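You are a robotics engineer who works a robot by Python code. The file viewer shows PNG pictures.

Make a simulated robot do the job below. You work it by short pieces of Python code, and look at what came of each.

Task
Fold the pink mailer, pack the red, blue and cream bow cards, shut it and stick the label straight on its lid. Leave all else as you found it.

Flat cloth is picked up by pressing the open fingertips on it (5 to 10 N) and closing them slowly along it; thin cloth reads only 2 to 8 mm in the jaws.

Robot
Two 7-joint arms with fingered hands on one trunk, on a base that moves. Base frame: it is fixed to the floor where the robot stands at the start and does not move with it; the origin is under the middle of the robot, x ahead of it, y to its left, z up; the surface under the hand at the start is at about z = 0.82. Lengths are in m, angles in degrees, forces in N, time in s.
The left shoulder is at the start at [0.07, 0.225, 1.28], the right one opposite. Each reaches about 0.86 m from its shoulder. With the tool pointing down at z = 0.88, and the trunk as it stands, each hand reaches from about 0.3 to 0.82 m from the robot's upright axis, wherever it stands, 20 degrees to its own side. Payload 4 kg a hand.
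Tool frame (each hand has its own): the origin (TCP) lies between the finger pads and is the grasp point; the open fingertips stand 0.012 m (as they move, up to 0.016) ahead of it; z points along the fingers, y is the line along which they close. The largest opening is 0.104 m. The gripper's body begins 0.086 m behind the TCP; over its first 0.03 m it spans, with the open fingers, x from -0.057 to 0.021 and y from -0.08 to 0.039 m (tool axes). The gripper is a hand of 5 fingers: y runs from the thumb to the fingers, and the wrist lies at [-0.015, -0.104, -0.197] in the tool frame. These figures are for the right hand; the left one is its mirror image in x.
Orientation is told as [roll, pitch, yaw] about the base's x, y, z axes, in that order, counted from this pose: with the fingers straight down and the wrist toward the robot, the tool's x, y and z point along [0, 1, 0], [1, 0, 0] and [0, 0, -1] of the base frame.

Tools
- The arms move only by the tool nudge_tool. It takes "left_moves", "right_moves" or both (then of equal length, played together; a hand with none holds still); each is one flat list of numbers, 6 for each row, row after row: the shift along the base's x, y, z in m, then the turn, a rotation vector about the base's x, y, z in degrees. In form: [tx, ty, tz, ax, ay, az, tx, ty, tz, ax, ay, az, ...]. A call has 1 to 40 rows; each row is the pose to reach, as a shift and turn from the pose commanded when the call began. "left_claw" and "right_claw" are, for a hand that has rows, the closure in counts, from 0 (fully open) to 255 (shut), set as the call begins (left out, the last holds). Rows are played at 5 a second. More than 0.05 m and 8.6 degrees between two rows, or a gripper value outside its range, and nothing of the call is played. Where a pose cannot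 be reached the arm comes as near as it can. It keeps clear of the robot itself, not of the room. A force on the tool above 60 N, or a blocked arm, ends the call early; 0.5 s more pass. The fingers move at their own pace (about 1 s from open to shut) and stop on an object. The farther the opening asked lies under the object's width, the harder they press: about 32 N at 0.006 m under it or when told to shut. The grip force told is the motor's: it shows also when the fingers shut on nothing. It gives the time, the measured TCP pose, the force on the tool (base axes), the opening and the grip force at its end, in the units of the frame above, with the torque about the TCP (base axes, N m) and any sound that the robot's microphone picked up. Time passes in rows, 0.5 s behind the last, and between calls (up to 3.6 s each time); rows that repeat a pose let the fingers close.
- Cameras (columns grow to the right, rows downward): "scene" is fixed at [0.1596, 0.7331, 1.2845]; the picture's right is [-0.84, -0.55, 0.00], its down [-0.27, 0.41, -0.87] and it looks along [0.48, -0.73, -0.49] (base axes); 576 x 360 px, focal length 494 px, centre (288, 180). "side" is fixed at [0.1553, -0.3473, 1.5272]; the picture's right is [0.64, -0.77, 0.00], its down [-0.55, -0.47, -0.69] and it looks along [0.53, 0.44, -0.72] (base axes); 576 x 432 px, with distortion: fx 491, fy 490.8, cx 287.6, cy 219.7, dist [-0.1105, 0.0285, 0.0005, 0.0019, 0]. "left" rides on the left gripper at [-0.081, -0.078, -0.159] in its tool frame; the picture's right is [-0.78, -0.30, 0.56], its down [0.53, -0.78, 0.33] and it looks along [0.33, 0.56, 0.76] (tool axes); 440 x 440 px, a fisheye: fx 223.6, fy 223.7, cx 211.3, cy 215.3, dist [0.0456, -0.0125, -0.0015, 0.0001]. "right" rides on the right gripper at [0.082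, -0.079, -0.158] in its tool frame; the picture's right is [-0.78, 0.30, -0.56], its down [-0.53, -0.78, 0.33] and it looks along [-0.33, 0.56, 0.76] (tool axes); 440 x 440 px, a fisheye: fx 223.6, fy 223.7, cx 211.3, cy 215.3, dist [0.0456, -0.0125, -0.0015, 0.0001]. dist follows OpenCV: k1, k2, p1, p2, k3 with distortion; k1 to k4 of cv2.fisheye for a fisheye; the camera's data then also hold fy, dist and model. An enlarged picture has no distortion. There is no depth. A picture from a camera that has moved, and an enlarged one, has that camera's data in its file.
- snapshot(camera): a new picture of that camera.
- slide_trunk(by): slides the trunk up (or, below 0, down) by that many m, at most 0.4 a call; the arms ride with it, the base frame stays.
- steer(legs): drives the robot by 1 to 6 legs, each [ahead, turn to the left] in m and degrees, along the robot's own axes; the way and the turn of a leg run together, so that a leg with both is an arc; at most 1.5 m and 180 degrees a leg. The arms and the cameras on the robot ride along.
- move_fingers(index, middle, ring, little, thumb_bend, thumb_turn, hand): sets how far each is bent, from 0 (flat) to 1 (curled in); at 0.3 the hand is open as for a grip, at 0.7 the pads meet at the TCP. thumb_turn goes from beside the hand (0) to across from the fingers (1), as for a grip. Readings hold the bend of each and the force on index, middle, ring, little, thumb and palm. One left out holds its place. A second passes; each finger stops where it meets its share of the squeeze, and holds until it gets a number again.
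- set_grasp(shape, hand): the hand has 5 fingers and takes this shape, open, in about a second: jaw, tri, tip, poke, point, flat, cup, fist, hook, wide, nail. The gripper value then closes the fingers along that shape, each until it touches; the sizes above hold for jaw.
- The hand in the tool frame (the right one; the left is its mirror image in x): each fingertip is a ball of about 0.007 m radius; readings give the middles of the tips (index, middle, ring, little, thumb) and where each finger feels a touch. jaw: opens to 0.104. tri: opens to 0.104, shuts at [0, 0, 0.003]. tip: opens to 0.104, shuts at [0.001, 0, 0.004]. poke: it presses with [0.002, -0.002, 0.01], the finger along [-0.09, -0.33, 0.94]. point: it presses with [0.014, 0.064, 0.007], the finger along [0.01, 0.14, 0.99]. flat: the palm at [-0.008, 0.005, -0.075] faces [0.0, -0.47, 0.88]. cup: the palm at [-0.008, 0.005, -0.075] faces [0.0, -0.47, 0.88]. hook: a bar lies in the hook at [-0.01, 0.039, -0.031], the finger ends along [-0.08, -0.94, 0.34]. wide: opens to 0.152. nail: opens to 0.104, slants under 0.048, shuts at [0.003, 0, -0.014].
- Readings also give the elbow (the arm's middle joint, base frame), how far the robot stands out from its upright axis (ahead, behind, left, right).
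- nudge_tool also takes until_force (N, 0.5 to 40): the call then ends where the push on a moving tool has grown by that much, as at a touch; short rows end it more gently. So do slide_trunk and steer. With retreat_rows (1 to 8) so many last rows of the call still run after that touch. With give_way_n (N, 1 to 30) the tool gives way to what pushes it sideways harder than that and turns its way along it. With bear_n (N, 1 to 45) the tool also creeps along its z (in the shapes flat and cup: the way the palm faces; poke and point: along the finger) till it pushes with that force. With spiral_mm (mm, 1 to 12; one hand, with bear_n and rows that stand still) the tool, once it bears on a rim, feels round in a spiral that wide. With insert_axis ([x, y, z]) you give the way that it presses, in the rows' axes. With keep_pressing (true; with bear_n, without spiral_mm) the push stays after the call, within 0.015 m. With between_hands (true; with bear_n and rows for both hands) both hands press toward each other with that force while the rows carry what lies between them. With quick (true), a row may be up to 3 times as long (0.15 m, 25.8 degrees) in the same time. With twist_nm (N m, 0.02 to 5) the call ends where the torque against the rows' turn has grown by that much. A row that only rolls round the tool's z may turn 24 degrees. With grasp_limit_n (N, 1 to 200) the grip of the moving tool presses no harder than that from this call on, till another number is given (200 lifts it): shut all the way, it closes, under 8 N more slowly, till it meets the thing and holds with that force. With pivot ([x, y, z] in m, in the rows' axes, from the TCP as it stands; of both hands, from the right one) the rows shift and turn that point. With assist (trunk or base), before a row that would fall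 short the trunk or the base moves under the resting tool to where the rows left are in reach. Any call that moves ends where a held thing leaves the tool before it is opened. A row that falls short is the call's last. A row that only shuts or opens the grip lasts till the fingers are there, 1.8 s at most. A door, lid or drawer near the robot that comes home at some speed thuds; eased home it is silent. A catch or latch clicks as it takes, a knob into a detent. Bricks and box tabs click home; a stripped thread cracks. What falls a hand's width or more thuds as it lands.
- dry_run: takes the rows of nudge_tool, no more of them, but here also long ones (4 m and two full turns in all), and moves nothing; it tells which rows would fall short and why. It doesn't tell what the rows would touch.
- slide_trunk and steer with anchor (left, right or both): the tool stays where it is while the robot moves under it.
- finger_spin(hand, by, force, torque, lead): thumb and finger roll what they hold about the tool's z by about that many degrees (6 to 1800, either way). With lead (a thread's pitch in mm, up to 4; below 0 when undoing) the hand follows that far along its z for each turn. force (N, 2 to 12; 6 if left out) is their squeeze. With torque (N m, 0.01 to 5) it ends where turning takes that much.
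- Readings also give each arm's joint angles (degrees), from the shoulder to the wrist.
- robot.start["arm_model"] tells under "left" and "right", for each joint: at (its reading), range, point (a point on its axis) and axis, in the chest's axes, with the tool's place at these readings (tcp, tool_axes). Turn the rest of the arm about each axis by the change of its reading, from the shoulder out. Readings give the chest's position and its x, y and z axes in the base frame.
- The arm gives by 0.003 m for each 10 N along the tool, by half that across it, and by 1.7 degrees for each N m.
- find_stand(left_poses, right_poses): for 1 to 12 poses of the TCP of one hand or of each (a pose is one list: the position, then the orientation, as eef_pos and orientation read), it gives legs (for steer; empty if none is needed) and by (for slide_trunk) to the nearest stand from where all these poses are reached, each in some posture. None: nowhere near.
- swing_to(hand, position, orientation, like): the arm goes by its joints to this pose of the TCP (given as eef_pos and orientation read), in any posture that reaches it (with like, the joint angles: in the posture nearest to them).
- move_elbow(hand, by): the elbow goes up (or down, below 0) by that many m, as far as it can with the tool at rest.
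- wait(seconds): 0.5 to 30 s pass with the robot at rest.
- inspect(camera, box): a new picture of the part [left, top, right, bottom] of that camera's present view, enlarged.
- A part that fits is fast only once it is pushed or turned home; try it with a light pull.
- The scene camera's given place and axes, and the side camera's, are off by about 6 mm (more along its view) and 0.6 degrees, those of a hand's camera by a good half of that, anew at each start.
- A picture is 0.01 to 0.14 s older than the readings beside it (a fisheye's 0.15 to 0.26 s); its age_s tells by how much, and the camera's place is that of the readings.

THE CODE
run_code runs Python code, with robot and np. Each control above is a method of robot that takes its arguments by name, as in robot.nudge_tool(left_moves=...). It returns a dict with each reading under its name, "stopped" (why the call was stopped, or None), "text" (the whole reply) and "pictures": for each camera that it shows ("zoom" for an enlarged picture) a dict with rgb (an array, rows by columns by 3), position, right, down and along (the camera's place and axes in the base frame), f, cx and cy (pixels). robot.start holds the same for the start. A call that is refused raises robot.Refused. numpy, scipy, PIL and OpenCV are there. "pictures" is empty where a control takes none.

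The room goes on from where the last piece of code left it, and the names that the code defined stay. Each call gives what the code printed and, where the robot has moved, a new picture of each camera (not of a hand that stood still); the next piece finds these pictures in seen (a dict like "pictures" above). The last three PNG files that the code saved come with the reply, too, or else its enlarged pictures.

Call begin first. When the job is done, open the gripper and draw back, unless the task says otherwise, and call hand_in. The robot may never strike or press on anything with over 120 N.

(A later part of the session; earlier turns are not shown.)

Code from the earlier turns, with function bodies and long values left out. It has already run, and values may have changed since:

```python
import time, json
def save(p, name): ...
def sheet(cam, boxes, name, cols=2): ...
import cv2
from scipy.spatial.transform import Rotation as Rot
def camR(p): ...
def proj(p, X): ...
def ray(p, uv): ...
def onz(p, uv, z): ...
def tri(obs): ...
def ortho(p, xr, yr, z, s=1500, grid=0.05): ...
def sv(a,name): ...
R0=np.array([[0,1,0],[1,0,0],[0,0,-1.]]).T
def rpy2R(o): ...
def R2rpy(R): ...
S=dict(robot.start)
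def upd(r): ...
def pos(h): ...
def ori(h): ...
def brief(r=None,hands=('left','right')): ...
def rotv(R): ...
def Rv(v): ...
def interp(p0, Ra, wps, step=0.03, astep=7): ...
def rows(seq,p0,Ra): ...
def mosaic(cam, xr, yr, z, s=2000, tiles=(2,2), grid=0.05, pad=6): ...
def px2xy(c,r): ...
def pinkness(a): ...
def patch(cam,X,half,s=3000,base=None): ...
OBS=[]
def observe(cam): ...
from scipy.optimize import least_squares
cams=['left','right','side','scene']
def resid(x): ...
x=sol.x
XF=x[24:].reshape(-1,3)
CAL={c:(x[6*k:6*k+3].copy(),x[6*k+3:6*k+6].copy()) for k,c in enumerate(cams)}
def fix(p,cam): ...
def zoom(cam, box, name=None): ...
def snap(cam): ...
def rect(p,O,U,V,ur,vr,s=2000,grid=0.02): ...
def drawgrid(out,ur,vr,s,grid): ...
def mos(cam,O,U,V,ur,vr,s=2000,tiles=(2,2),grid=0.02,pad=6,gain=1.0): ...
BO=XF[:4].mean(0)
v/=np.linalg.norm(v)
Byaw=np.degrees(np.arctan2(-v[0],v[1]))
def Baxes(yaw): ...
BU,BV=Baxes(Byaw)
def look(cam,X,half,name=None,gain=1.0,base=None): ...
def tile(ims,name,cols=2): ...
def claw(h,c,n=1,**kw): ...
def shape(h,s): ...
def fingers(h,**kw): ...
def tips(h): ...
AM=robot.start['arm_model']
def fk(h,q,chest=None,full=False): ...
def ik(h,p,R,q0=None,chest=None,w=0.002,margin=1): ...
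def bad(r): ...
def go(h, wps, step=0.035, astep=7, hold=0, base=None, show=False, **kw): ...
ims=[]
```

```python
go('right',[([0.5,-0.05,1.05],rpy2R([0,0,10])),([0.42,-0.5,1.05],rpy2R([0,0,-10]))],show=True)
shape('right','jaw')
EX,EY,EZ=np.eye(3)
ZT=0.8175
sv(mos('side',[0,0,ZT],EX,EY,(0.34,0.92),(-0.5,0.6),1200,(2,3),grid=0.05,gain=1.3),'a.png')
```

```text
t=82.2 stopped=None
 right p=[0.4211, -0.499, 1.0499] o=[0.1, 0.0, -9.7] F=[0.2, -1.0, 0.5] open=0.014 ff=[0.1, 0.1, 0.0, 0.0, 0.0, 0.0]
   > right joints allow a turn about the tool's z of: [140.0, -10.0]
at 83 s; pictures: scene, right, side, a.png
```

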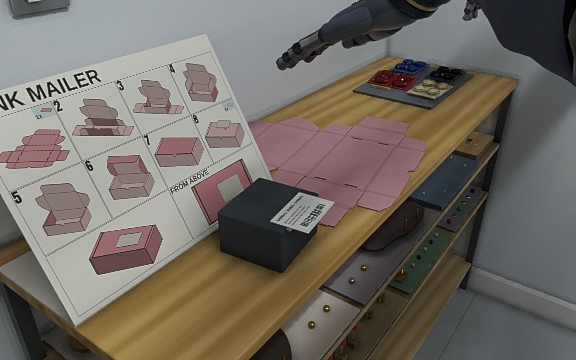

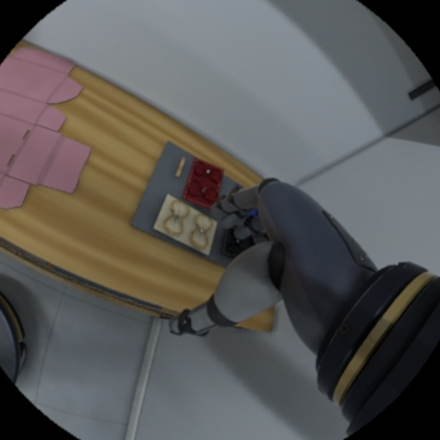

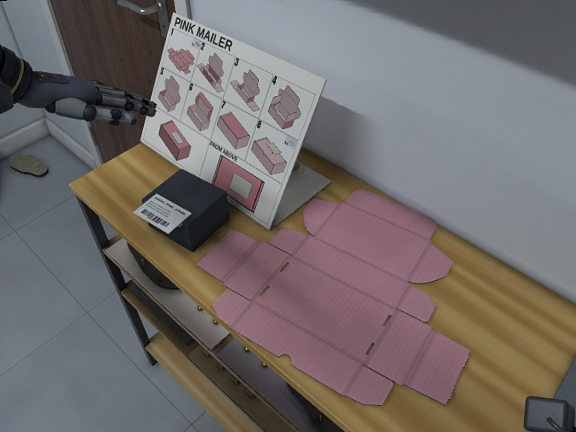

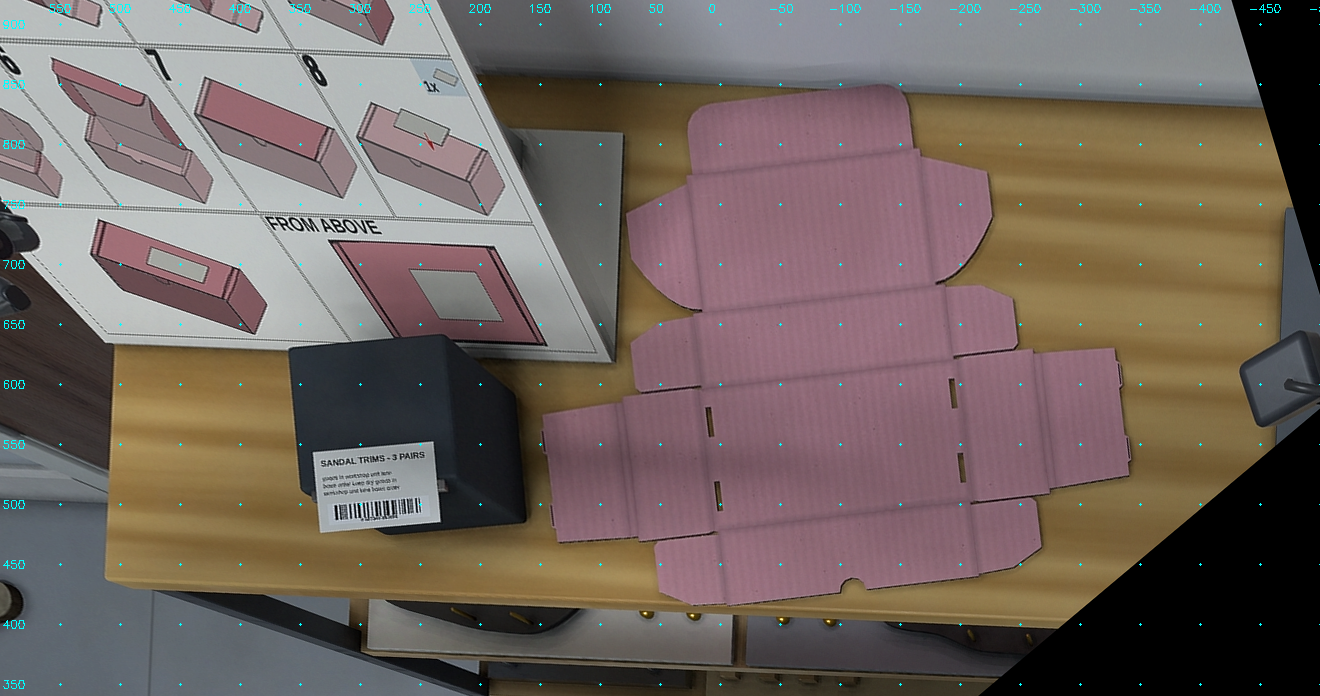

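```python
Rs=Rot.from_rotvec(np.radians(25)*EZ).as_matrix()@Rot.from_rotvec(np.radians(15)*EX).as_matrix()@R0
go('right',[([0.48,-0.2,1.0],rpy2R([0,0,10])),([0.5,-0.03,0.9],Rs)],show=True)
def handview(h,cam,plane='yz',off=0.0,s=2200,rng=None):
    R=ori(h); p=pos(h)
    if plane=='yz': return mos(cam,p+R[:,0]*off,-R[:,2],R[:,1],(-0.03,0.2),(-0.13,0.12),s,(1,1),grid=0.02,gain=1.6)
    if plane=='xz': return mos(cam,p+R[:,1]*off,-R[:,2],R[:,0],(-0.03,0.2),(-0.11,0.14),s,(1,1),grid=0.02,gain=1.6)
ims=[handview('right','scene')]
shape('right','point'); print(S['right_fingertips']); ims.append(handview('right','scene'))
fingers('right',index=0,middle=1,ring=1,little=1,thumb_bend=1,thumb_turn=0.9); print(S['right_bend'],S['right_fingertips']); ims.append(handview('right','scene'))
shape('right','poke'); print(S['right_fingertips']); ims.append(handview('right','scene'))
tile(ims,'a.png')
```

```text
t=86.8 stopped=None
 right p=[0.5015, -0.0297, 0.8995] o=[14.7, -0.2, 24.5] F=[-0.2, 0.5, 1.3] open=0.1042 ff=[0.0, 0.0, 0.0, 0.0, 0.1, 0.1]
   > right joints allow a turn about the tool's z of: [170.0, -20.0]
[[0.0141, 0.0664, -0.0023], [-0.0107, -0.0074, -0.0562], [-0.0252, -0.01, -0.0573], [-0.0377, -0.0101, -0.0619], [0.0169, 0.0333, -0.0273]]
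[0.03, 1.0, 1.0, 1.0, 1.0, 0.89] [[0.0111, 0.0915, -0.0192], [-0.0099, -0.0073, -0.0565], [-0.0248, -0.01, -0.0621], [-0.0376, -0.0097, -0.0675], [0.015, 0.0359, -0.0344]]
[[0.0011, 0.0064, 0.0053], [-0.0086, -0.0028, -0.0438], [-0.025, -0.0082, -0.0503], [-0.0374, -0.0078, -0.0549], [0.0118, 0.0011, -0.0377]]
at 91 s; pictures: scene, right, side, a.png
```

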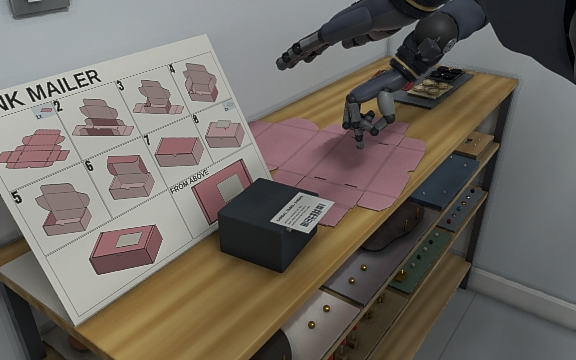

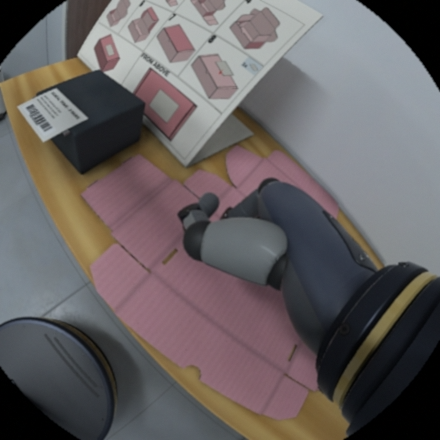

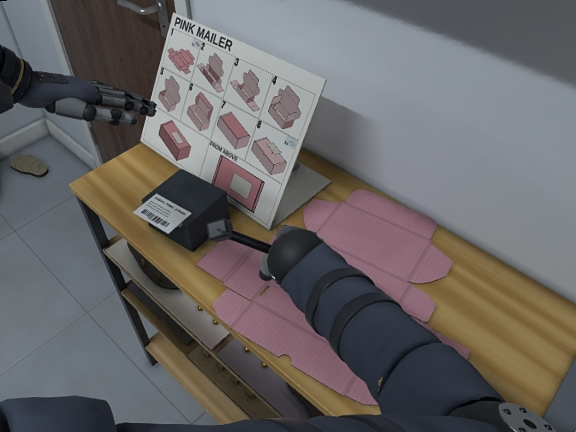

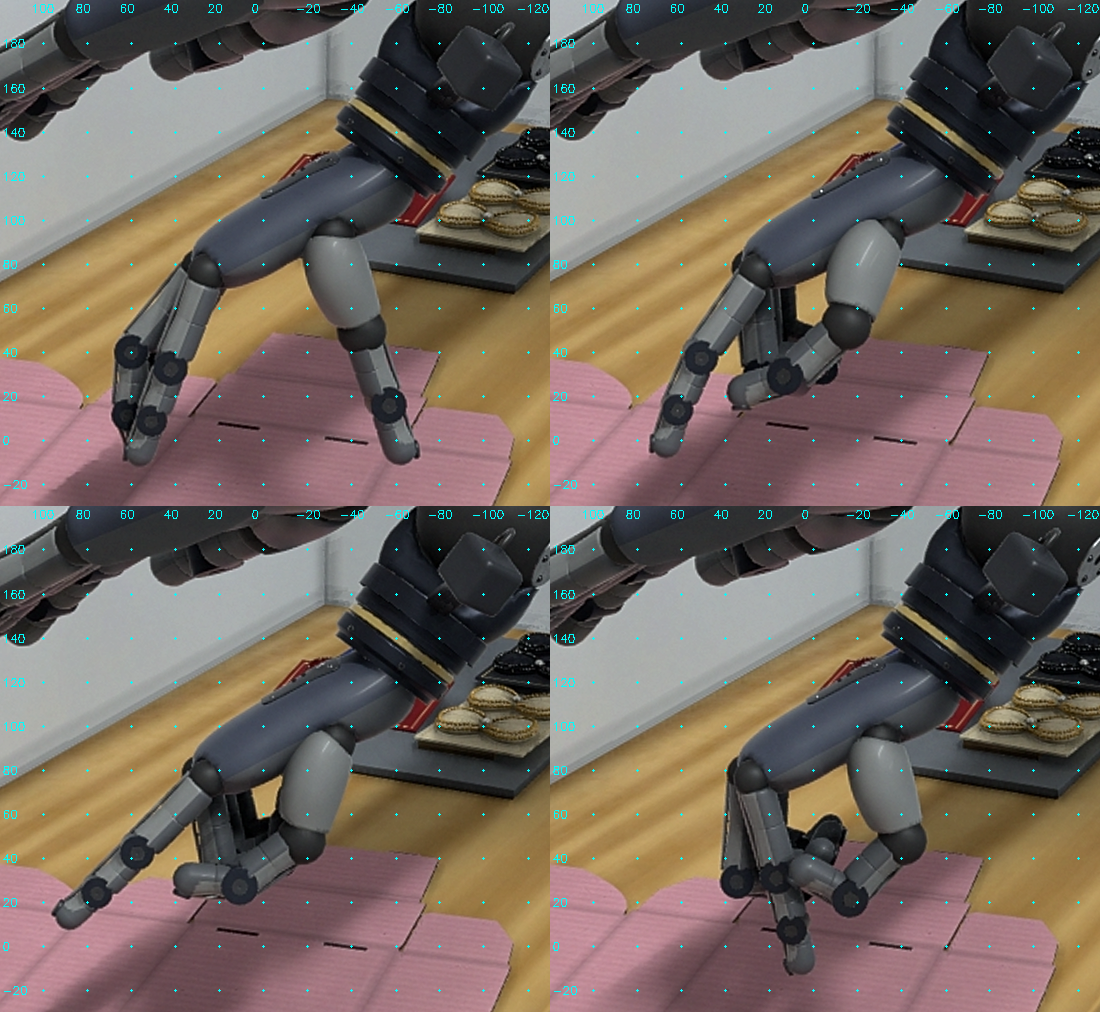

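```python
def mir(P): return [(u,-v) for u,v in P]
PAN={}
def pan(n,par,hp,ax,poly): PAN[n]=dict(par=par,hp=np.array(list(hp)+[0])/1000.,ax=np.array(list(ax)+[0],float),poly=np.c_[np.array(poly)/1000.,np.zeros(len(poly))])
pan('base',None,(0,0),(1,0),[(-59,-108),(59,-108),(59,108),(-59,108)])
pan('F','base',(-59,0),(0,1),[(-59,-105.5),(-59,105.5),(-122,105.5),(-122,-105.5)])
pan('B','base',(59,0),(0,-1),[(59,-105.5),(122,-105.5),(122,105.5),(59,105.5)])
ear=[(62,105.5),(120,105.5),(117.5,135),(103.5,160),(66,160),(62,156)]
pan('BL','B',(0,105.5),(1,0),ear); pan('BR','B',(0,-105.5),(-1,0),mir(ear))
fe=[(-u,v) for u,v in ear]
pan('FL','F',(0,105.5),(1,0),fe); pan('FR','F',(0,-105.5),(-1,0),mir(fe))
pan('lid','B',(122,0),(0,-1),[(122,-97.5),(236.5,-97.5),(236.5,97.5),(122,97.5)])
du=[(124,97.5),(229.5,97.5),(211,151),(173,151),(152,137),(134,120),(127,108)]
pan('DL','lid',(0,97.5),(1,0),du); pan('DR','lid',(0,-97.5),(-1,0),mir(du))
pan('T','lid',(236.5,0),(0,-1),[(236.5,-92.5),(275,-92.5),(288,-86),(294,-72),(294,72),(288,86),(275,92.5),(236.5,92.5)])
for s_,sg in(('L',1),('R',-1)):
    f=(lambda P:P) if sg>0 else mir
    pan('S'+s_,'base',(0,108*sg),(sg,0),f([(-61,108),(61,108),(61,171.5),(-61,171.5)]))
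    pan('P'+s_,'S'+s_,(0,171.5*sg),(sg,0),f([(-56.5,171.5),(56.5,171.5),(56.5,178),(-56.5,178)]))
    pan('I'+s_,'P'+s_,(0,178*sg),(sg,0),f([(-56.5,178),(56.5,178),(53,239),(-53,239)]))
ANG={n:0. for n in PAN}
BOX=dict(O=np.array([BO[0],BO[1],0.8185]),yaw=Byaw)
def Bm(box=None):
    box=box or BOX; return Rv([0,0,box['yaw']])@Rv(box.get('tilt',[0,0,0]))
def W(uvz,box=None):
    box=box or BOX; return box['O']+np.asarray(uvz,float)/1000@Bm(box).T
def L(X,box=None):
    box=box or BOX; return (np.asarray(X,float)-box['O'])@Bm(box)*1000
def frames(ang=None,box=None):
    a=dict(ANG); a.update(ang or {}); box=box or BOX; T={}
    for n,p in PAN.items():
        if p['par'] is None: T[n]=(Bm(box),box['O']); continue
        R,t=T[p['par']]; Ri=Rv(p['ax']*a[n]); T[n]=(R@Ri,R@(p['hp']-Ri@p['hp'])+t)
    return T
def PP(n,uvz,ang=None,box=None):
    R,t=frames(ang,box)[n]; return np.asarray(uvz,float)/1000@R.T+t
def overlay(p,ang=None,box=None,only=None,col=(0,255,0),im=None):
    im=np.ascontiguousarray(np.asarray(p['rgb'] if im is None else im).astype(np.uint8)).copy()
    for n,(R,t) in frames(ang,box).items():
        if only and n not in only: continue
        P=PAN[n]['poly']@R.T+t; Q=np.concatenate([np.linspace(P[i],P[(i+1)%len(P)],6) for i in range(len(P))])
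        if ((Q-p['position'])@np.asarray(p['along'])).min()<0.01: continue
        cv2.polylines(im,[np.round(proj(p,Q)*16).astype(np.int32)],False,col,1,cv2.LINE_AA,4)
    return im
def pdist(X,poly):
    # X local (n,3); distance to convex polygon in z=0
    A=poly[:,:2]; B=np.roll(A,-1,0); E=B-A; D=X[:,None,:2]-A[None]
    cr=E[None,:,0]*D[...,1]-E[None,:,1]*D[...,0]; ins=(cr>=0).all(1)|(cr<=0).all(1)
    t=np.clip((D*E).sum(2)/(E*E).sum(1),0,1); d=np.linalg.norm(D-t[...,None]*E,axis=2).min(1); d[ins]=0
    return np.hypot(d,X[:,2])
MCP=[(0.007,0.027,-0.078),(-0.011,0.030,-0.082),(-0.028,0.027,-0.082),(-0.045,0.019,-0.085),(0.005,-0.032,-0.092)]
LEN=[(.048,.025,.014),(.050,.029,.014),(.050,.028,.014),(.043,.022,.014),(.048,.033,.021)]
def chain(i,tip):
    m=np.array(MCP[i]); d=tip-m; n=np.linalg.norm(d); l=LEN[i]
    def end(b): 
        a=np.array([0,b,1.9*b]); return np.c_[np.cumsum(l*np.cos(a)),np.cumsum(l*np.sin(a))]
    bs=np.linspace(0,1.75,50); b=bs[np.argmin([abs(np.linalg.norm(end(b)[2])-n) for b in bs])]; e=end(b)
    th=np.arctan2(e[2,1],e[2,0]); e=e@np.array([[np.cos(th),-np.sin(th)],[np.sin(th),np.cos(th)]])
    ex=d/n; ey=np.cross([1.,0,0] if i<4 else [-1.,0,0],ex); ey/=np.linalg.norm(ey)
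    return [m,m+e[0,0]*ex+e[0,1]*ey,m+e[1,0]*ex+e[1,1]*ey,tip]
def handmodel(h,ft=None):
    ft=np.array(S[h+'_fingertips'] if ft is None else ft,float).copy(); sx=1 if h=='right' else -1
    if ft is not None and h=='left' : ft[:,0]*=-1
    C=[(-.015,-.104,-.197,.047,'wrist'),(-.015,-.08,-.163,.04,'wrist'),(-.015,-.06,-.135,.037,'flange'),(.082,-.079,-.162,.028,'cam'),(.045,-.09,-.18,.012,'cam')]
    for x in(.007,-.017,-.041): C+=[(x,-.04,-.113,.018,'palm'),(x,-.015,-.1,.017,'palm'),(x,.01,-.087,.015,'palm')]
    for i,nm in enumerate(['index','middle','ring','little','thumb']):
        J=chain(i,ft[i])
        for k in range(3):
            n=[5,3,2][k]
            for t in np.arange(n)/n:
                r=(0.0085 if k<2 else 0.0078) if i<4 else [0.016,0.0105,0.009][k]
                C.append(tuple(J[k]+(J[k+1]-J[k])*t)+(r,nm+str(k)))
        C.append(tuple(J[3])+(0.007 if i<4 else 0.008,nm+'T'))
    P=np.array([c[:3] for c in C]); P[:,0]*=sx
    return P,np.array([c[3] for c in C]),np.array([c[4] for c in C])
print(np.round(chain(0,np.array([0.001,0.0064,0.0053])),3),np.round(chain(4,np.array([0.0118,0.0011,-0.0377])),3),np.round(chain(1,np.array([-0.0086,-0.0028,-0.0438])),3))
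Rb=rpy2R([0,0,Byaw])
shape('right','jaw')
c=W([0,0,0]); 
go('right',[(c+[0,0,0.08],Rb),(c+[0,0,0.025],Rb)])
r=go('right',(c+[0,0,0.0],Rb),step=0.002,until_force=2,show=True)
print(tips('right'))
tile([overlay(look('scene',c,0.13))],'a.png')
```

```text
[[ 0.007  0.027 -0.078]
 [ 0.004  0.021 -0.03 ]
 [ 0.002  0.013 -0.007]
 [ 0.001  0.006  0.005]] [[ 0.005 -0.032 -0.092]
 [ 0.009 -0.045 -0.046]
 [ 0.012 -0.017 -0.028]
 [ 0.012  0.001 -0.038]] [[-0.011  0.03  -0.082]
 [-0.009  0.03  -0.032]
 [-0.008  0.001 -0.03 ]
 [-0.009 -0.003 -0.044]]
t=95.8 stopped=stopped in row 7 (right hand): the force on the tool changed by as much as was asked; the commanded pose now lies on the row's line, as far along as the tool got
 right p=[0.5496, -0.0954, 0.8344] o=[0.2, 0.3, 7.0] F=[-0.5, 0.0, 1.0] open=0.1037 ff=[0.1, 0.5, 0.0, 0.1, 0.0, 0.0]
   > right joints allow a turn about the tool's z of: [110.0, -40.0]
   > stopped in row 7 (right hand): the force on the tool changed by as much as was asked; the commanded pose now lies on the row's line, as far along as the tool got
[[ 0.6078 -0.082   0.8311]
 [ 0.6094 -0.0989  0.8302]
 [ 0.6113 -0.1157  0.8335]
 [ 0.6115 -0.131   0.8529]
 [ 0.4901 -0.1031  0.8324]]
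at 96 s; pictures: scene, right, side, a.png
```

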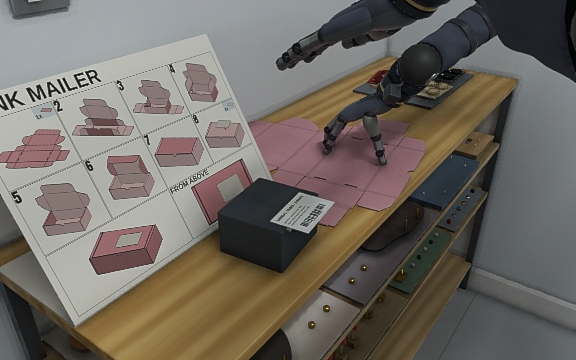

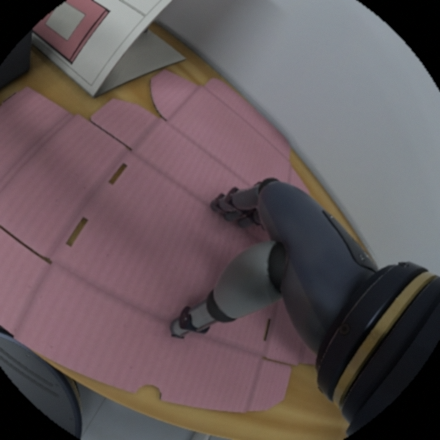

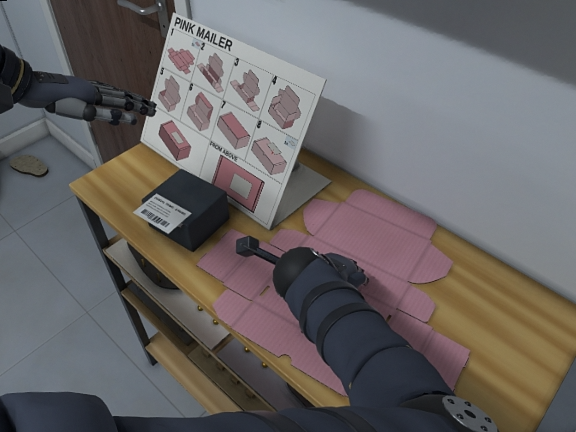

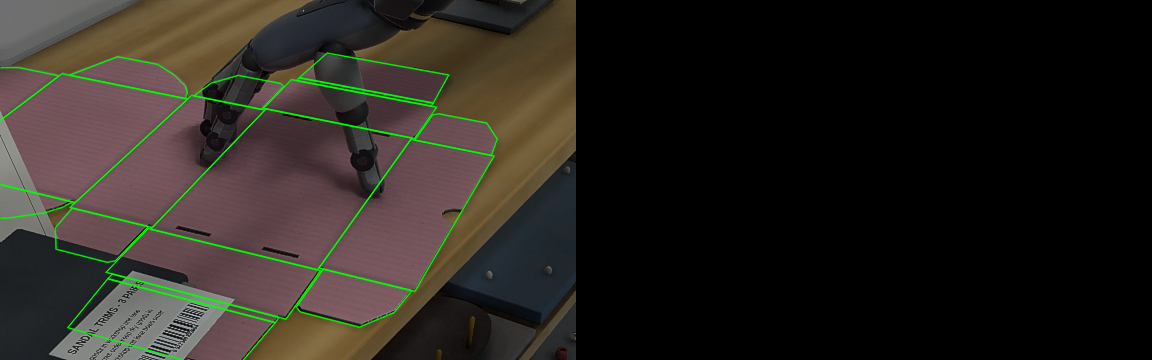

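```python
def step(h,d,n=2,rot=(0,0,0),**kw):
    r=upd(robot.nudge_tool(**{h+'_moves':[float(v) for v in list(d)+list(rot)]*n},**kw))
    if bad(r): brief(r,(h,))
    return r
step('right',[0,0,0.002],3)
for i in range(8):
    r=step('right',[0,0,-0.0008],3); print(pos('right'),S['right_wrist_force'],S['right_finger forces'],tips('right')[:,2])
print(r['text'])
```

```text
[ 0.5474 -0.0963  0.8359] [0.8, -0.2, 0.4] [0.1, 0.0, 0.0, 0.1, 0.1, 0.0] [0.8325 0.8316 0.8349 0.8543 0.834 ]
[ 0.5479 -0.0969  0.8345] [-0.3, 0.0, 0.8] [0.1, 0.1, 0.0, 0.1, 0.0, 0.0] [0.8311 0.8302 0.8335 0.8529 0.8326]
[ 0.5478 -0.0968  0.8345] [0.1, 0.6, 0.7] [0.1, 0.1, 0.0, 0.0, 0.0, 0.1] [0.8311 0.8302 0.8335 0.8529 0.8326]
[ 0.5486 -0.0961  0.8348] [-0.2, 0.0, 2.3] [0.1, 2.0, 0.0, 0.0, 0.1, 0.0] [0.8318 0.8309 0.8342 0.8536 0.8325]
[ 0.5486 -0.096   0.8352] [-0.5, -0.7, 3.3] [0.0, 3.6, 0.1, 0.1, 0.0, 0.0] [0.8324 0.8315 0.8349 0.8542 0.8327]
[ 0.5484 -0.0958  0.8346] [-2.0, -0.2, 5.5] [0.0, 5.4, 0.0, 0.0, 0.0, 0.0] [0.832  0.8311 0.8345 0.8538 0.8319]
[ 0.5482 -0.0958  0.8345] [-1.9, -0.7, 4.6] [0.1, 5.3, 0.0, 0.1, 0.0, 0.0] [0.8319 0.831  0.8344 0.8537 0.8318]
[ 0.5477 -0.097   0.8336] [-2.1, 0.2, 5.6] [0.1, 6.1, 0.0, 0.1, 0.0, 0.1] [0.8311 0.8302 0.8336 0.8529 0.8308]
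t: 102.1
left_eef_pos: [0.3972, 0.2269, 1.086]
left_orientation: [-1.2, -3.0, -11.7]
left_wrist_force: [-0.2, 0.3, 0.0]
left_mean force: [0.07, 0.36, -0.18]
left_torque: [0.02, 0.01, 0.03]
left_opening: 0.0961
left_grasp_force: 0.1
left_shape: flat
left_bend: [0.0, 0.0, 0.0, 0.0, 0.7, 0.0]
left_finger forces: [0.0, 0.0, 0.0, 0.1, 0.1, 0.0]
left_fingertips: [[-0.011, 0.0959, -0.0236], [0.0094, 0.1065, -0.0193], [0.0331, 0.0976, -0.0234], [0.0548, 0.0762, -0.0371], [-0.0401, 0.0565, -0.0466]]
left_joint angles: [24.0, 72.1, -41.0, 143.7, 36.2, -68.8, 56.3]
left_elbow: [0.131, 0.5327, 1.263]
right_eef_pos: [0.5477, -0.097, 0.8336]
right_orientation: [0.1, -0.5, 7.0]
right_wrist_force: [-2.1, 0.2, 5.6]
right_mean force: [-1.91, -0.35, 6.08]
right_torque: [-0.03, -0.32, -0.06]
right_opening: 0.1039
right_grasp_force: 0.0
right_shape: jaw
right_bend: [0.3, 0.3, 0.3, 0.31, 0.3, 0.97]
right_finger forces: [0.1, 6.1, 0.0, 0.1, 0.0, 0.1]
right_fingertips: [[0.0062, 0.0594, 0.003], [-0.0108, 0.0589, 0.0039], [-0.0277, 0.0588, 0.0005], [-0.0428, 0.057, -0.0189], [-0.0004, -0.06, 0.0023]]
right_touch: [-, [-0.0108, 0.0625, 0.0112], -, -, -]
right_joint angles: [49.8, 28.1, -91.8, 81.8, 15.1, -50.0, 77.3]
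right_elbow: [0.3012, -0.3634, 1.1662]
right joints allow a turn about the tool's z of: [110.0, -40.0]
trunk travel left (down, up): [-0.855, 0.085]
robot x, y, heading: [0.0003, 0.0008, 0.0]
stands out: [0.626, 0.27, 0.607, 0.431]
chest position: [-0.001, -0.0005, 1.3605]
chest axes: [[1.0, 0.0, 0.0009], [0.0, 1.0, -0.0001], [-0.0009, 0.0001, 1.0]]
at 102 s; pictures: scene, side
```

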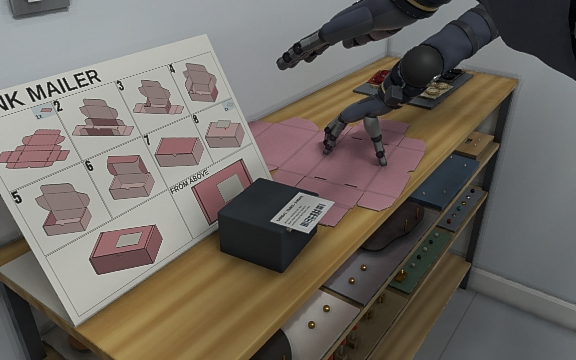

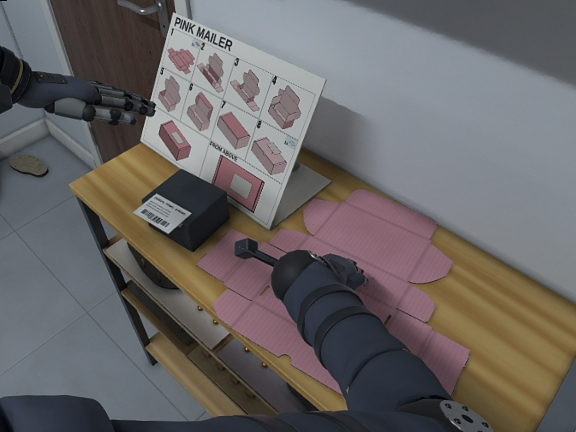

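```python
def resid2(x): return np.r_[resid(x),(x[24:].reshape(-1,3)[:,2]-0.8228)/0.0004]
sol=least_squares(resid2,x,loss='soft_l1',x_scale=0.001); x=sol.x
rr=resid(x)[:-24].reshape(-1,3); e=np.linalg.norm(rr,axis=1)
for k,c in enumerate(cams): print(c,x[6*k:6*k+3],np.degrees(x[6*k+3:6*k+6]),np.median([e[j] for j,o in enumerate(OBS) if o['cam']==c]))
XF=x[24:].reshape(-1,3)
CAL={c:(x[6*k:6*k+3].copy(),x[6*k+3:6*k+6].copy()) for k,c in enumerate(cams)}
BO=XF[:4].mean(0); v=(XF[0]+XF[1]-XF[2]-XF[3])/2; v[2]=0; v/=np.linalg.norm(v); Byaw=np.degrees(np.arctan2(-v[0],v[1]))
print(BO,Byaw); BOX=dict(O=np.array([BO[0],BO[1],0.822]),yaw=Byaw); ZT=0.821
print(L(XF)[[0,3,5,7,9,11,13]])
def dots(p,X,col=(255,255,0),im=None,r=3):
    im=np.ascontiguousarray(np.asarray(p['rgb'] if im is None else im).astype(np.uint8)).copy()
    for uv in proj(p,X): cv2.circle(im,(int(round(uv[0]*16)),int(round(uv[1]*16))),r*16,col,1,cv2.LINE_AA,4)
    return im
ims=[]
for cam in('scene','right'):
    p=look(cam,pos('right'),0.05 if cam=='scene' else 0.08,gain=1.5); ims.append(dots(p,tips('right')))
ims.append(mos('side',[0,0,ZT],EX,EY,(0.38,0.46),(-0.1,0.5),1900,(1,3),grid=0.02,gain=1.3))
tile(ims[:2],'a.png'); sv(ims[2],'b.png')
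```

```text
left [ 0.005   0.0001 -0.0056] [ 0.0711 -0.3801  0.1597] 0.7121341178068623
right [ 0.0045 -0.0022  0.0026] [ 0.0974 -0.037   0.2238] 0.8462404588497995
side [-0.0019  0.003   0.0016] [-0.302   0.0731 -0.0417] 0.2224285062648542
scene [-0.0011 -0.0094  0.0003] [-0.4893 -0.2569 -0.1404] 0.3763795812022534
[ 0.5485 -0.0974  0.8228] 6.699358590028269
[[  31.2161  101.4522    0.847 ]
 [ -30.9759 -101.4574    0.6634]
 [-121.9394 -104.8567    0.4713]
 [ -53.5396 -239.3672    0.6981]
 [ -53.444   238.4994    0.8244]
 [ 211.2619  150.0878    0.8031]
 [ 234.3266  -98.3506    0.8066]]
at 102 s; pictures: a.png, b.png
```

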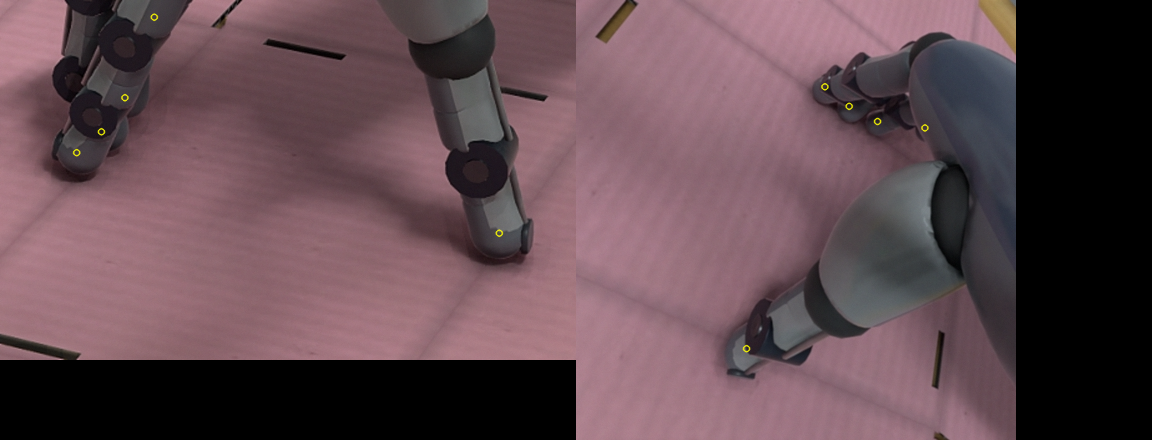

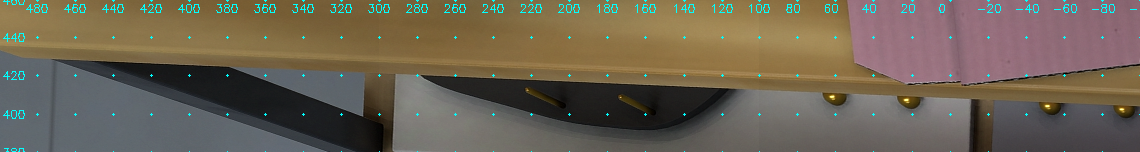

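```python
def edge_x(y): return 0.416+0.0417*y
step('right',[0,0,0.02],2)
Rb=Rv([0,0,Byaw])@rpy2R([0,-0.7,0])
c=W([60,0,0]); c[2]=0.837
go('right',[(c+[0,0,0.012],Rb),(c,Rb)])
r=step('right',[0,0,0],6,bear_n=9); brief(r,('right',))
p1,R1=pos('right'),ori('right')
BOXT=dict(O=np.array([edge_x(-0.17)+0.035,-0.17,0.822]),yaw=-2.4)
loc=L(p1); p2=W(loc,BOXT); R2=Rv([0,0,BOXT['yaw']-BOX['yaw']])@R1
pm=p1+[-0.03,-0.02,0]
r=go('right',[(pm,R1),(p2,R2)],step=0.008,astep=1,hold=2,bear_n=9,show=True)
BOX.update(BOXT)
step('right',[0,0,0.03],2)
go('right',[(pos('right')+[0,0,0.08],None),([0.45,-0.48,1.05],R0)])
tile([overlay(look('side',W([50,0,0]),0.22)),overlay(look('scene',W([50,0,0]),0.15))],'a.png')
```

```text
t=105.6 stopped=None
 right p=[0.6093, -0.0886, 0.8327] o=[-0.4, -1.9, 6.5] F=[-2.4, -1.5, 11.7] open=0.099 ff=[0.1, 7.8, 0.0, 0.0, 3.1, 0.0]
   > right joints allow a turn about the tool's z of: [80.0, -30.0]
t=110.0 stopped=None
 right p=[0.5059, -0.1704, 0.8341] o=[0.0, -1.3, -2.3] F=[3.5, 2.0, 9.4] open=0.094 ff=[0.0, 3.4, 0.1, 0.1, 16.4, 0.0]
   > right joints allow a turn about the tool's z of: [150.0, -350.0]
at 114 s; pictures: scene, right, side, a.png
```

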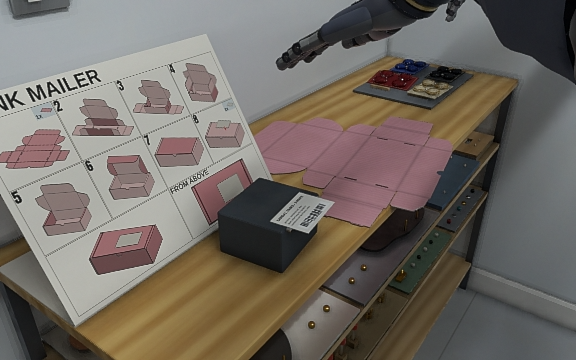

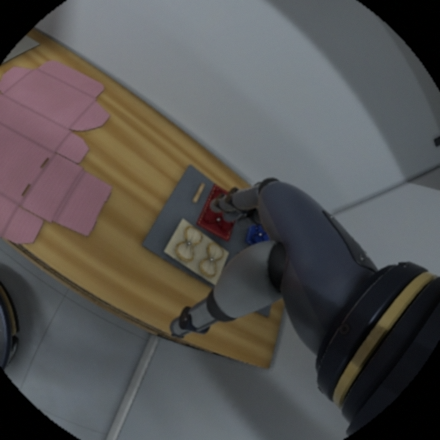

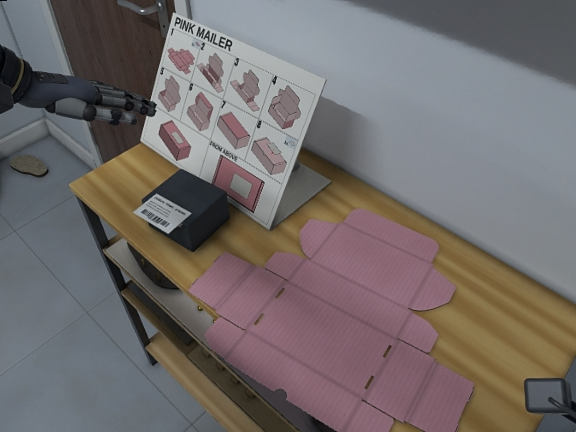

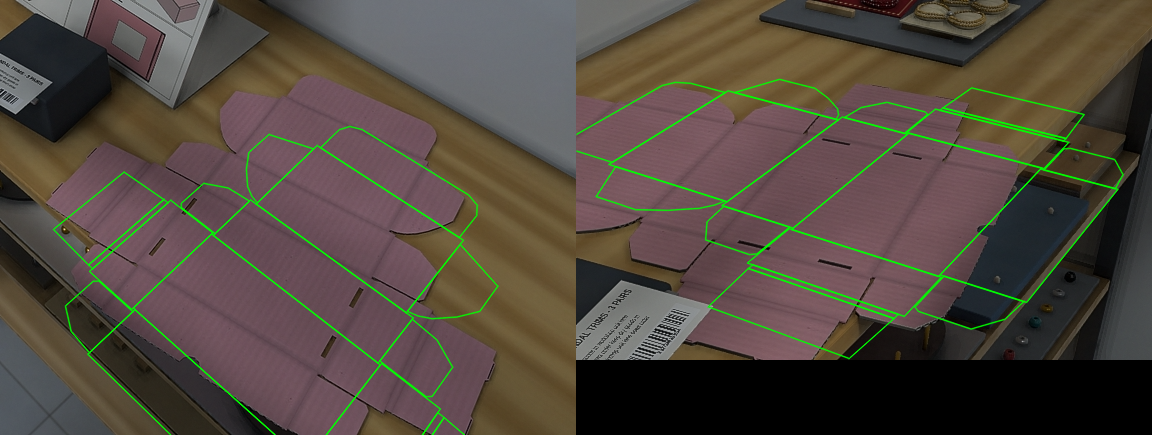

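```python
from scipy.optimize import minimize
def pinkmask(p):
    a=cv2.GaussianBlur(np.asarray(p['rgb']).astype(np.float32),(0,0),0.7); s=a.sum(2)+30
    r,g,b=[a[...,i]/s for i in range(3)]
    return np.clip(np.minimum((r-g-0.035)/0.02,(b-g+0.012)/0.012),-1,1)
def silh(p,ang,box,only=None):
    h,w=p['rgb'].shape[:2]; m=np.zeros((h,w),np.uint8)
    for n,(R,t) in frames(ang,box).items():
        if only and n not in only: continue
        P=PAN[n]['poly']@R.T+t
        if p.get('dist') is not None: P=np.concatenate([np.linspace(P[i],P[(i+1)%len(P)],4,endpoint=False) for i in range(len(P))])
        if ((P-p['position'])@np.asarray(p['along'])).min()<0.01: continue
        mm=cv2.fillPoly(m,[np.round(proj(p,P)*16).astype(np.int32)],255,cv2.LINE_8,4)
    return m
def fitbox(pics,pose=True,angs=(),scale=(0.004,2,8),it=1,neg=0.6,verbose=True):
    M=[]
    for p in pics:
        m=pinkmask(p); M.append(np.where(m<0,m*neg,m))
    def unpack(z):
        box=dict(BOX); k=0
        if pose: box['O']=BOX['O']+[z[0]*scale[0],z[1]*scale[0],0]; box['yaw']=BOX['yaw']+z[2]*scale[1]; k=3
        return {n:ANG[n]+z[k+i]*scale[2] for i,n in enumerate(angs)},box
    def f(z):
        a,b=unpack(z); return -sum(m[silh(p,a,b)>0].sum() for p,m in zip(pics,M))
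    n=3*pose+len(angs); z=np.zeros(n)
    for s in [2,0.6][:it+1]:
        z=minimize(f,z,method='Nelder-Mead',options=dict(initial_simplex=np.vstack([z,z+s*np.eye(n)]),xatol=0.03,fatol=1,maxfev=120*n)).x
    a,b=unpack(z); BOX.update(b); ANG.update(a)
    if verbose: print('BOX',BOX['O'],round(BOX['yaw'],2),'edge u',round((edge_x(BOX['O'][1])-BOX['O'][0])*1000,1),{k:round(v,1) for k,v in ANG.items() if v})
BOX.update(O=np.array([0.495,-0.145,0.822]),yaw=6)
pics=[look('side',W([50,0,0]),0.24),look('scene',W([50,0,0]),0.15)]
t0=time.time(); fitbox(pics); print(time.time()-t0)
tile([overlay(p) for p in pics],'a.png')
```

```text
BOX [ 0.5004 -0.1292  0.822 ] 6.9 edge u -89.8 {}
0.2551562786102295
at 114 s; pictures: a.png
```

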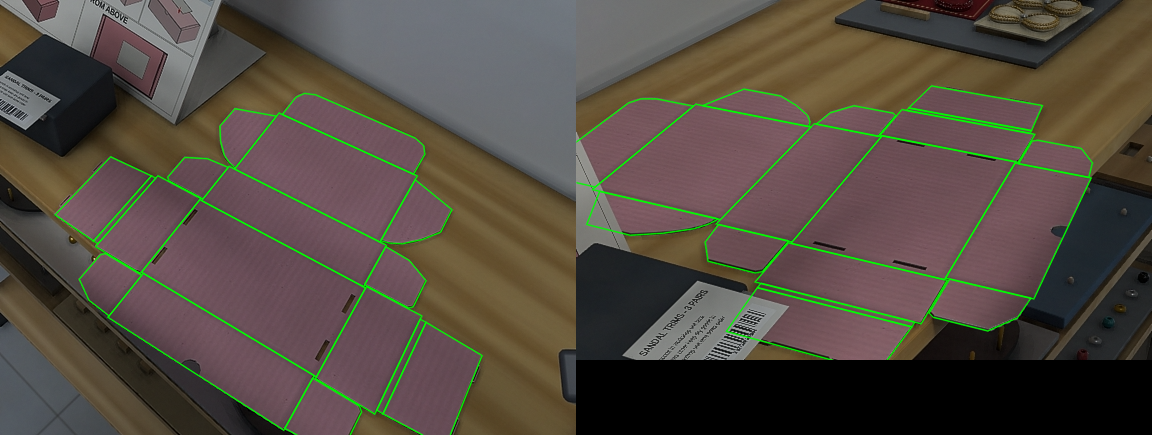

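```python
def refit(angs=(),pose=True,cams=('side','scene'),name='a.png',c=(50,0,30),half=(0.24,0.16),extra=()):
    pics=[look(cam,W(c),{'side':half[0],'scene':half[1]}.get(cam,0.2)) for cam in cams]+list(extra)
    if pose or angs: fitbox(pics,pose,angs)
    tile([overlay(p) for p in pics],name); return pics
Rb=Rv([0,0,BOX['yaw']])@rpy2R([0,-0.7,0])
c=W([55,-85,0]); c[2]=0.836
go('right',[(c+[0,0,0.12],Rb),(c+[0,0,0.012],Rb),(c,Rb)])
r=step('right',[0,0,0],6,bear_n=4); brief(r,('right',))
p1,R1=pos('right'),ori('right')
for k in range(3):
    r=upd(robot.nudge_tool(right_moves=rows(interp(p1,R1,[(p1+[-0.016,-0.003,0],Rv([0,0,-2])@R1)],0.004),p1,R1),bear_n=4)); brief(None,('right',)); print(S.get('right_touch'))
    refit()
```

```text
t=118.8 stopped=None
 right p=[0.5647, -0.2068, 0.8332] o=[0.0, -1.0, 7.3] F=[-1.7, -0.7, 4.1] open=0.0989 ff=[0.1, 3.5, 0.1, 0.0, 0.3, 0.0]
   > right joints allow a turn about the tool's z of: [130.0, -30.0]
t=120.3 stopped=None
 right p=[0.5499, -0.2092, 0.8326] o=[-0.4, -1.0, 5.5] F=[1.2, 1.0, 4.2] open=0.0994 ff=[0.1, 3.9, 0.0, 0.0, 0.8, 0.0]
[None, [-0.0087, 0.0641, 0.0113], None, None, [-0.0001, -0.059, 0.0091]]
BOX [ 0.5    -0.1285  0.822 ] 6.55 edge u -89.4 {}
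t=121.8 stopped=None
 right p=[0.535, -0.2125, 0.8329] o=[0.3, -1.2, 3.5] F=[1.5, 0.7, 4.1] open=0.0962 ff=[0.0, 3.7, 0.0, 0.0, 0.2, 0.0]
[None, [-0.0102, 0.0604, 0.0109], None, None, None]
BOX [ 0.4981 -0.1286  0.822 ] 6.38 edge u -87.5 {}
t=124.3 stopped=None
 right p=[0.5186, -0.2153, 0.8338] o=[0.0, -1.0, 1.4] F=[0.5, 0.3, 2.9] open=0.0969 ff=[0.1, 3.2, 0.1, 0.0, 0.1, 0.0]
[None, [-0.0098, 0.062, 0.0118], None, None, None]
BOX [ 0.498  -0.1289  0.822 ] 6.3 edge u -87.4 {}
at 125 s; pictures: scene, right, side, a.png
```

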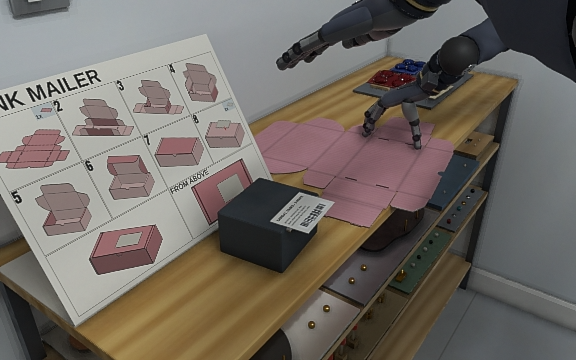

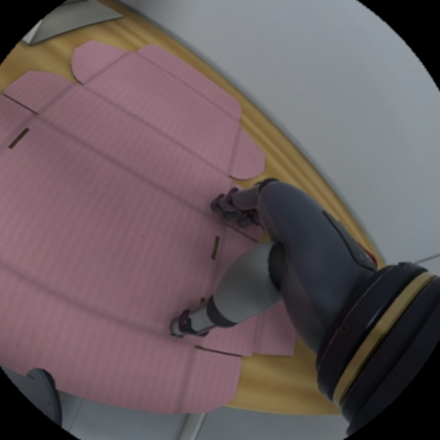

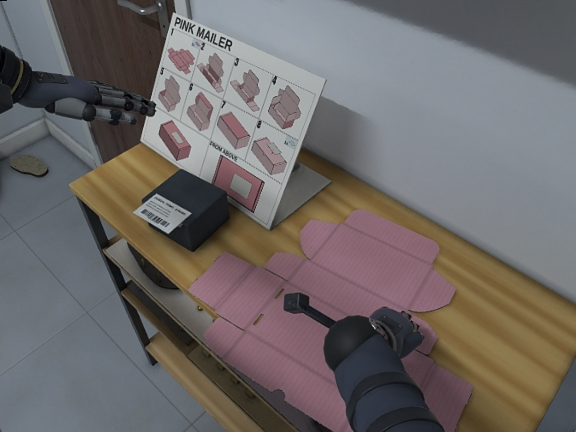

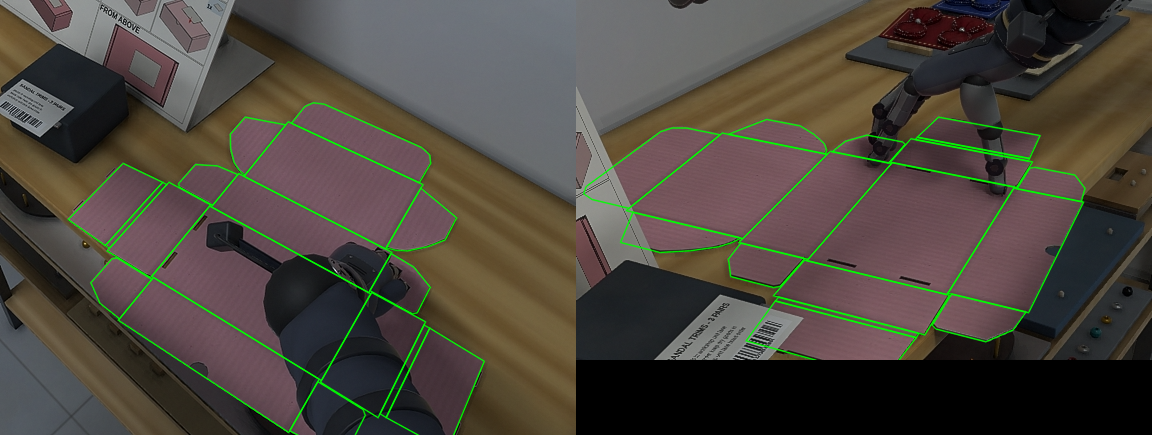

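```python
step('right',[0,0,0.03],2)
go('right',[(pos('right')+[0,0,0.08],None),([0.35,-0.45,1.02],rpy2R([0,0,-20])),([0.15,-0.6,1.0],rpy2R([0,0,-100]))],show=True)
p=snap('right')
sv(ortho(p,(-1.0,0.6),(-1.2,0.6),0.0,450,0.2),'a.png')
```

```text
t=133.1 stopped=None
 right p=[0.1508, -0.5986, 0.9981] o=[0.2, -0.1, -100.5] F=[-0.3, -0.2, -0.4] open=0.0971 ff=[0.0, 0.1, 0.0, 0.0, 0.0, 0.0]
   > right joints allow a turn about the tool's z of: [70.0, -360.0]
at 133 s; pictures: scene, right, side, a.png
```

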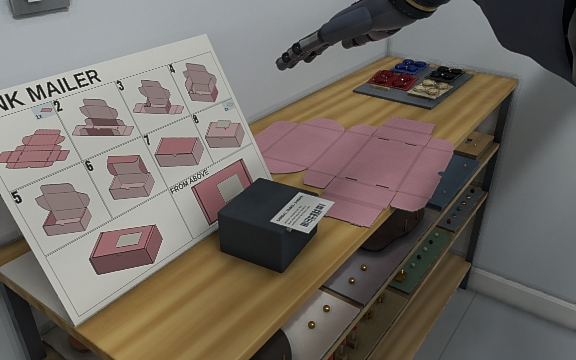

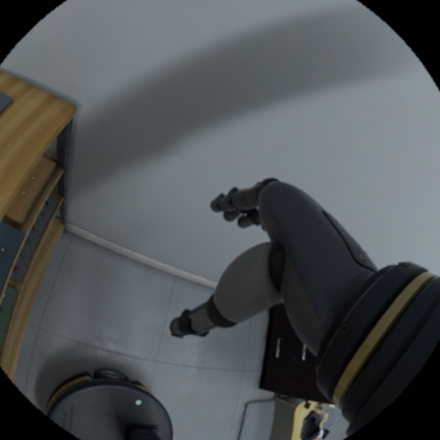

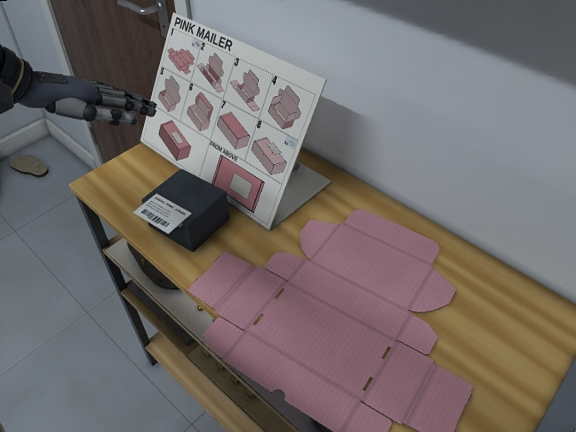

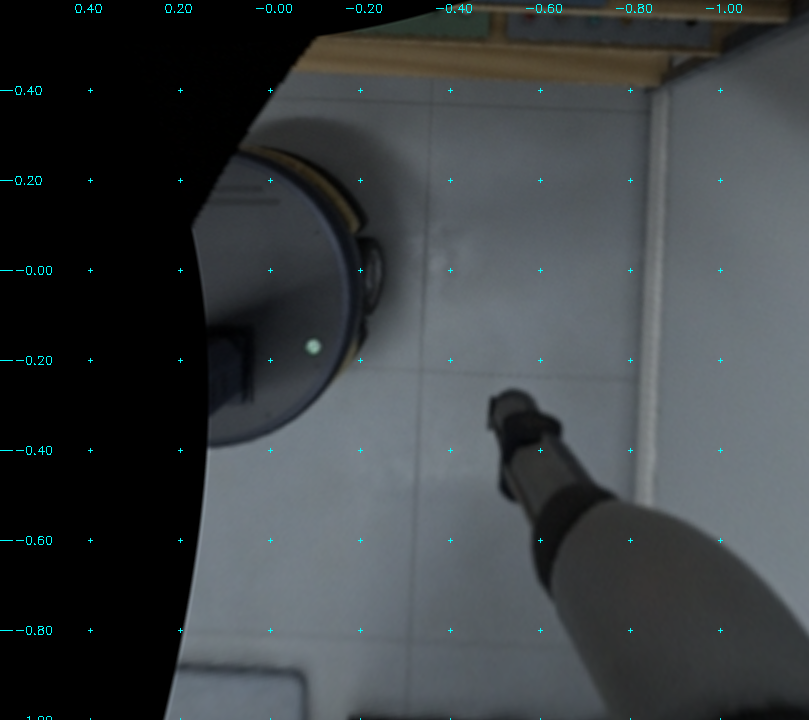

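```python
go('right',[([0.35,-0.42,1.02],rpy2R([0,0,-20])),([0.45,-0.3,1.02],rpy2R([0,-20,0]))],show=True)
r=upd(robot.steer(legs=[[-0.04,0],[0,38],[-0.165,0],[0,-40.4]])); brief(r); print(S['robot x, y, heading'],S['chest position'],S['stands out'])
def rod(a,t):
    c,s=np.cos(t),np.sin(t); x,y,z=a; C=1-c
    return np.array([[c+x*x*C,x*y*C-z*s,x*z*C+y*s],[y*x*C+z*s,c+y*y*C,y*z*C-x*s],[z*x*C-y*s,z*y*C+x*s,c+z*z*C]])
AMN={h:dict(ax=[np.array(a)/np.linalg.norm(a) for a in AM[h]['axis']],pt=np.array(AM[h]['point']),at=np.array(AM[h]['at']),tcp=np.array(AM[h]['tcp']),ta=Rot.from_matrix(np.array(AM[h]['tool_axes']).T).as_matrix(),rg=np.array(AM[h]['range'])) for h in AM}
def chestpose(dz=0): return (np.array(S['chest position'])+[0,0,dz],np.array(S['chest axes']).T)
def fk(h,q,chest=None,full=False):
    m=AMN[h]; cp,R=chest if chest is not None else chestpose(); t=cp; pts=[]; dq=np.radians(np.asarray(q)-m['at'])
    for i in range(7):
        p=m['pt'][i]; w=R@p+t; pts.append(w); R=R@rod(m['ax'][i],dq[i]); t=w-R@p
    P=R@m['tcp']+t; RR=R@m['ta']
    return (P,RR,np.array(pts)) if full else (P,RR)
for h in('left','right'): print(fk(h,S[h+'_joint angles'])[0],pos(h),S[h+'_joint angles'])
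b=snap('scene'); s_=snap('side')
print(onz(b,[[262,178],[284,272],[220,251],[74,324]],ZT))
print('board top right',tri([(b,[207,34]),(s_,[326,80])]))
print('block top',tri([(b,[220,211]),(s_,[141,199])]),tri([(b,[259,178]),(s_,[183,169])]))
```

```text
t=139.2 stopped=None
 right p=[0.4494, -0.2994, 1.0202] o=[-0.5, -19.8, 0.1] F=[0.7, 0.8, 0.5] open=0.0971 ff=[0.0, 0.0, 0.1, 0.0, 0.0, 0.1]
   > right joints allow a turn about the tool's z of: [100.0, -40.0]
t=145.0 stopped=None
 left p=[0.2361, 0.1078, 1.0842] o=[-1.1, -2.7, -14.3] F=[-0.4, 0.4, -0.4] open=0.0961 ff=[0.1, 0.0, 0.0, 0.0, 0.0, 0.0]
 right p=[0.2663, -0.4199, 1.0197] o=[-0.4, -20.0, -2.3] F=[-0.2, 0.8, 0.0] open=0.0971 ff=[0.0, 0.0, 0.1, 0.1, 0.0, 0.1]
[-0.17, -0.1038, -2.5] [-0.1715, -0.1015, 1.3635] [0.518, 0.27, 0.608, 0.614]
[0.2338 0.1082 1.0854] [0.2361 0.1078 1.0842] [23.5, 72.1, -41.2, 143.6, 35.5, -68.6, 56.4]
[ 0.265  -0.4202  1.0201] [ 0.2663 -0.4199  1.0197] [35.9, 78.8, -77.0, 131.0, -10.5, -52.2, 93.7]
[[0.6642 0.0636 0.821 ]
 [0.4747 0.2694 0.821 ]
 [0.5839 0.283  0.821 ]
 [0.6415 0.5003 0.821 ]]
board top right (array([0.7627, 0.0793, 1.0859]), array([0.0002, 0.0002]))
block top (array([0.5166, 0.3053, 0.8992]), array([0.0414, 0.0414])) (array([0.5459, 0.2322, 0.9406]), array([0.0036, 0.0036]))
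at 145 s; pictures: scene, right, left, side
```

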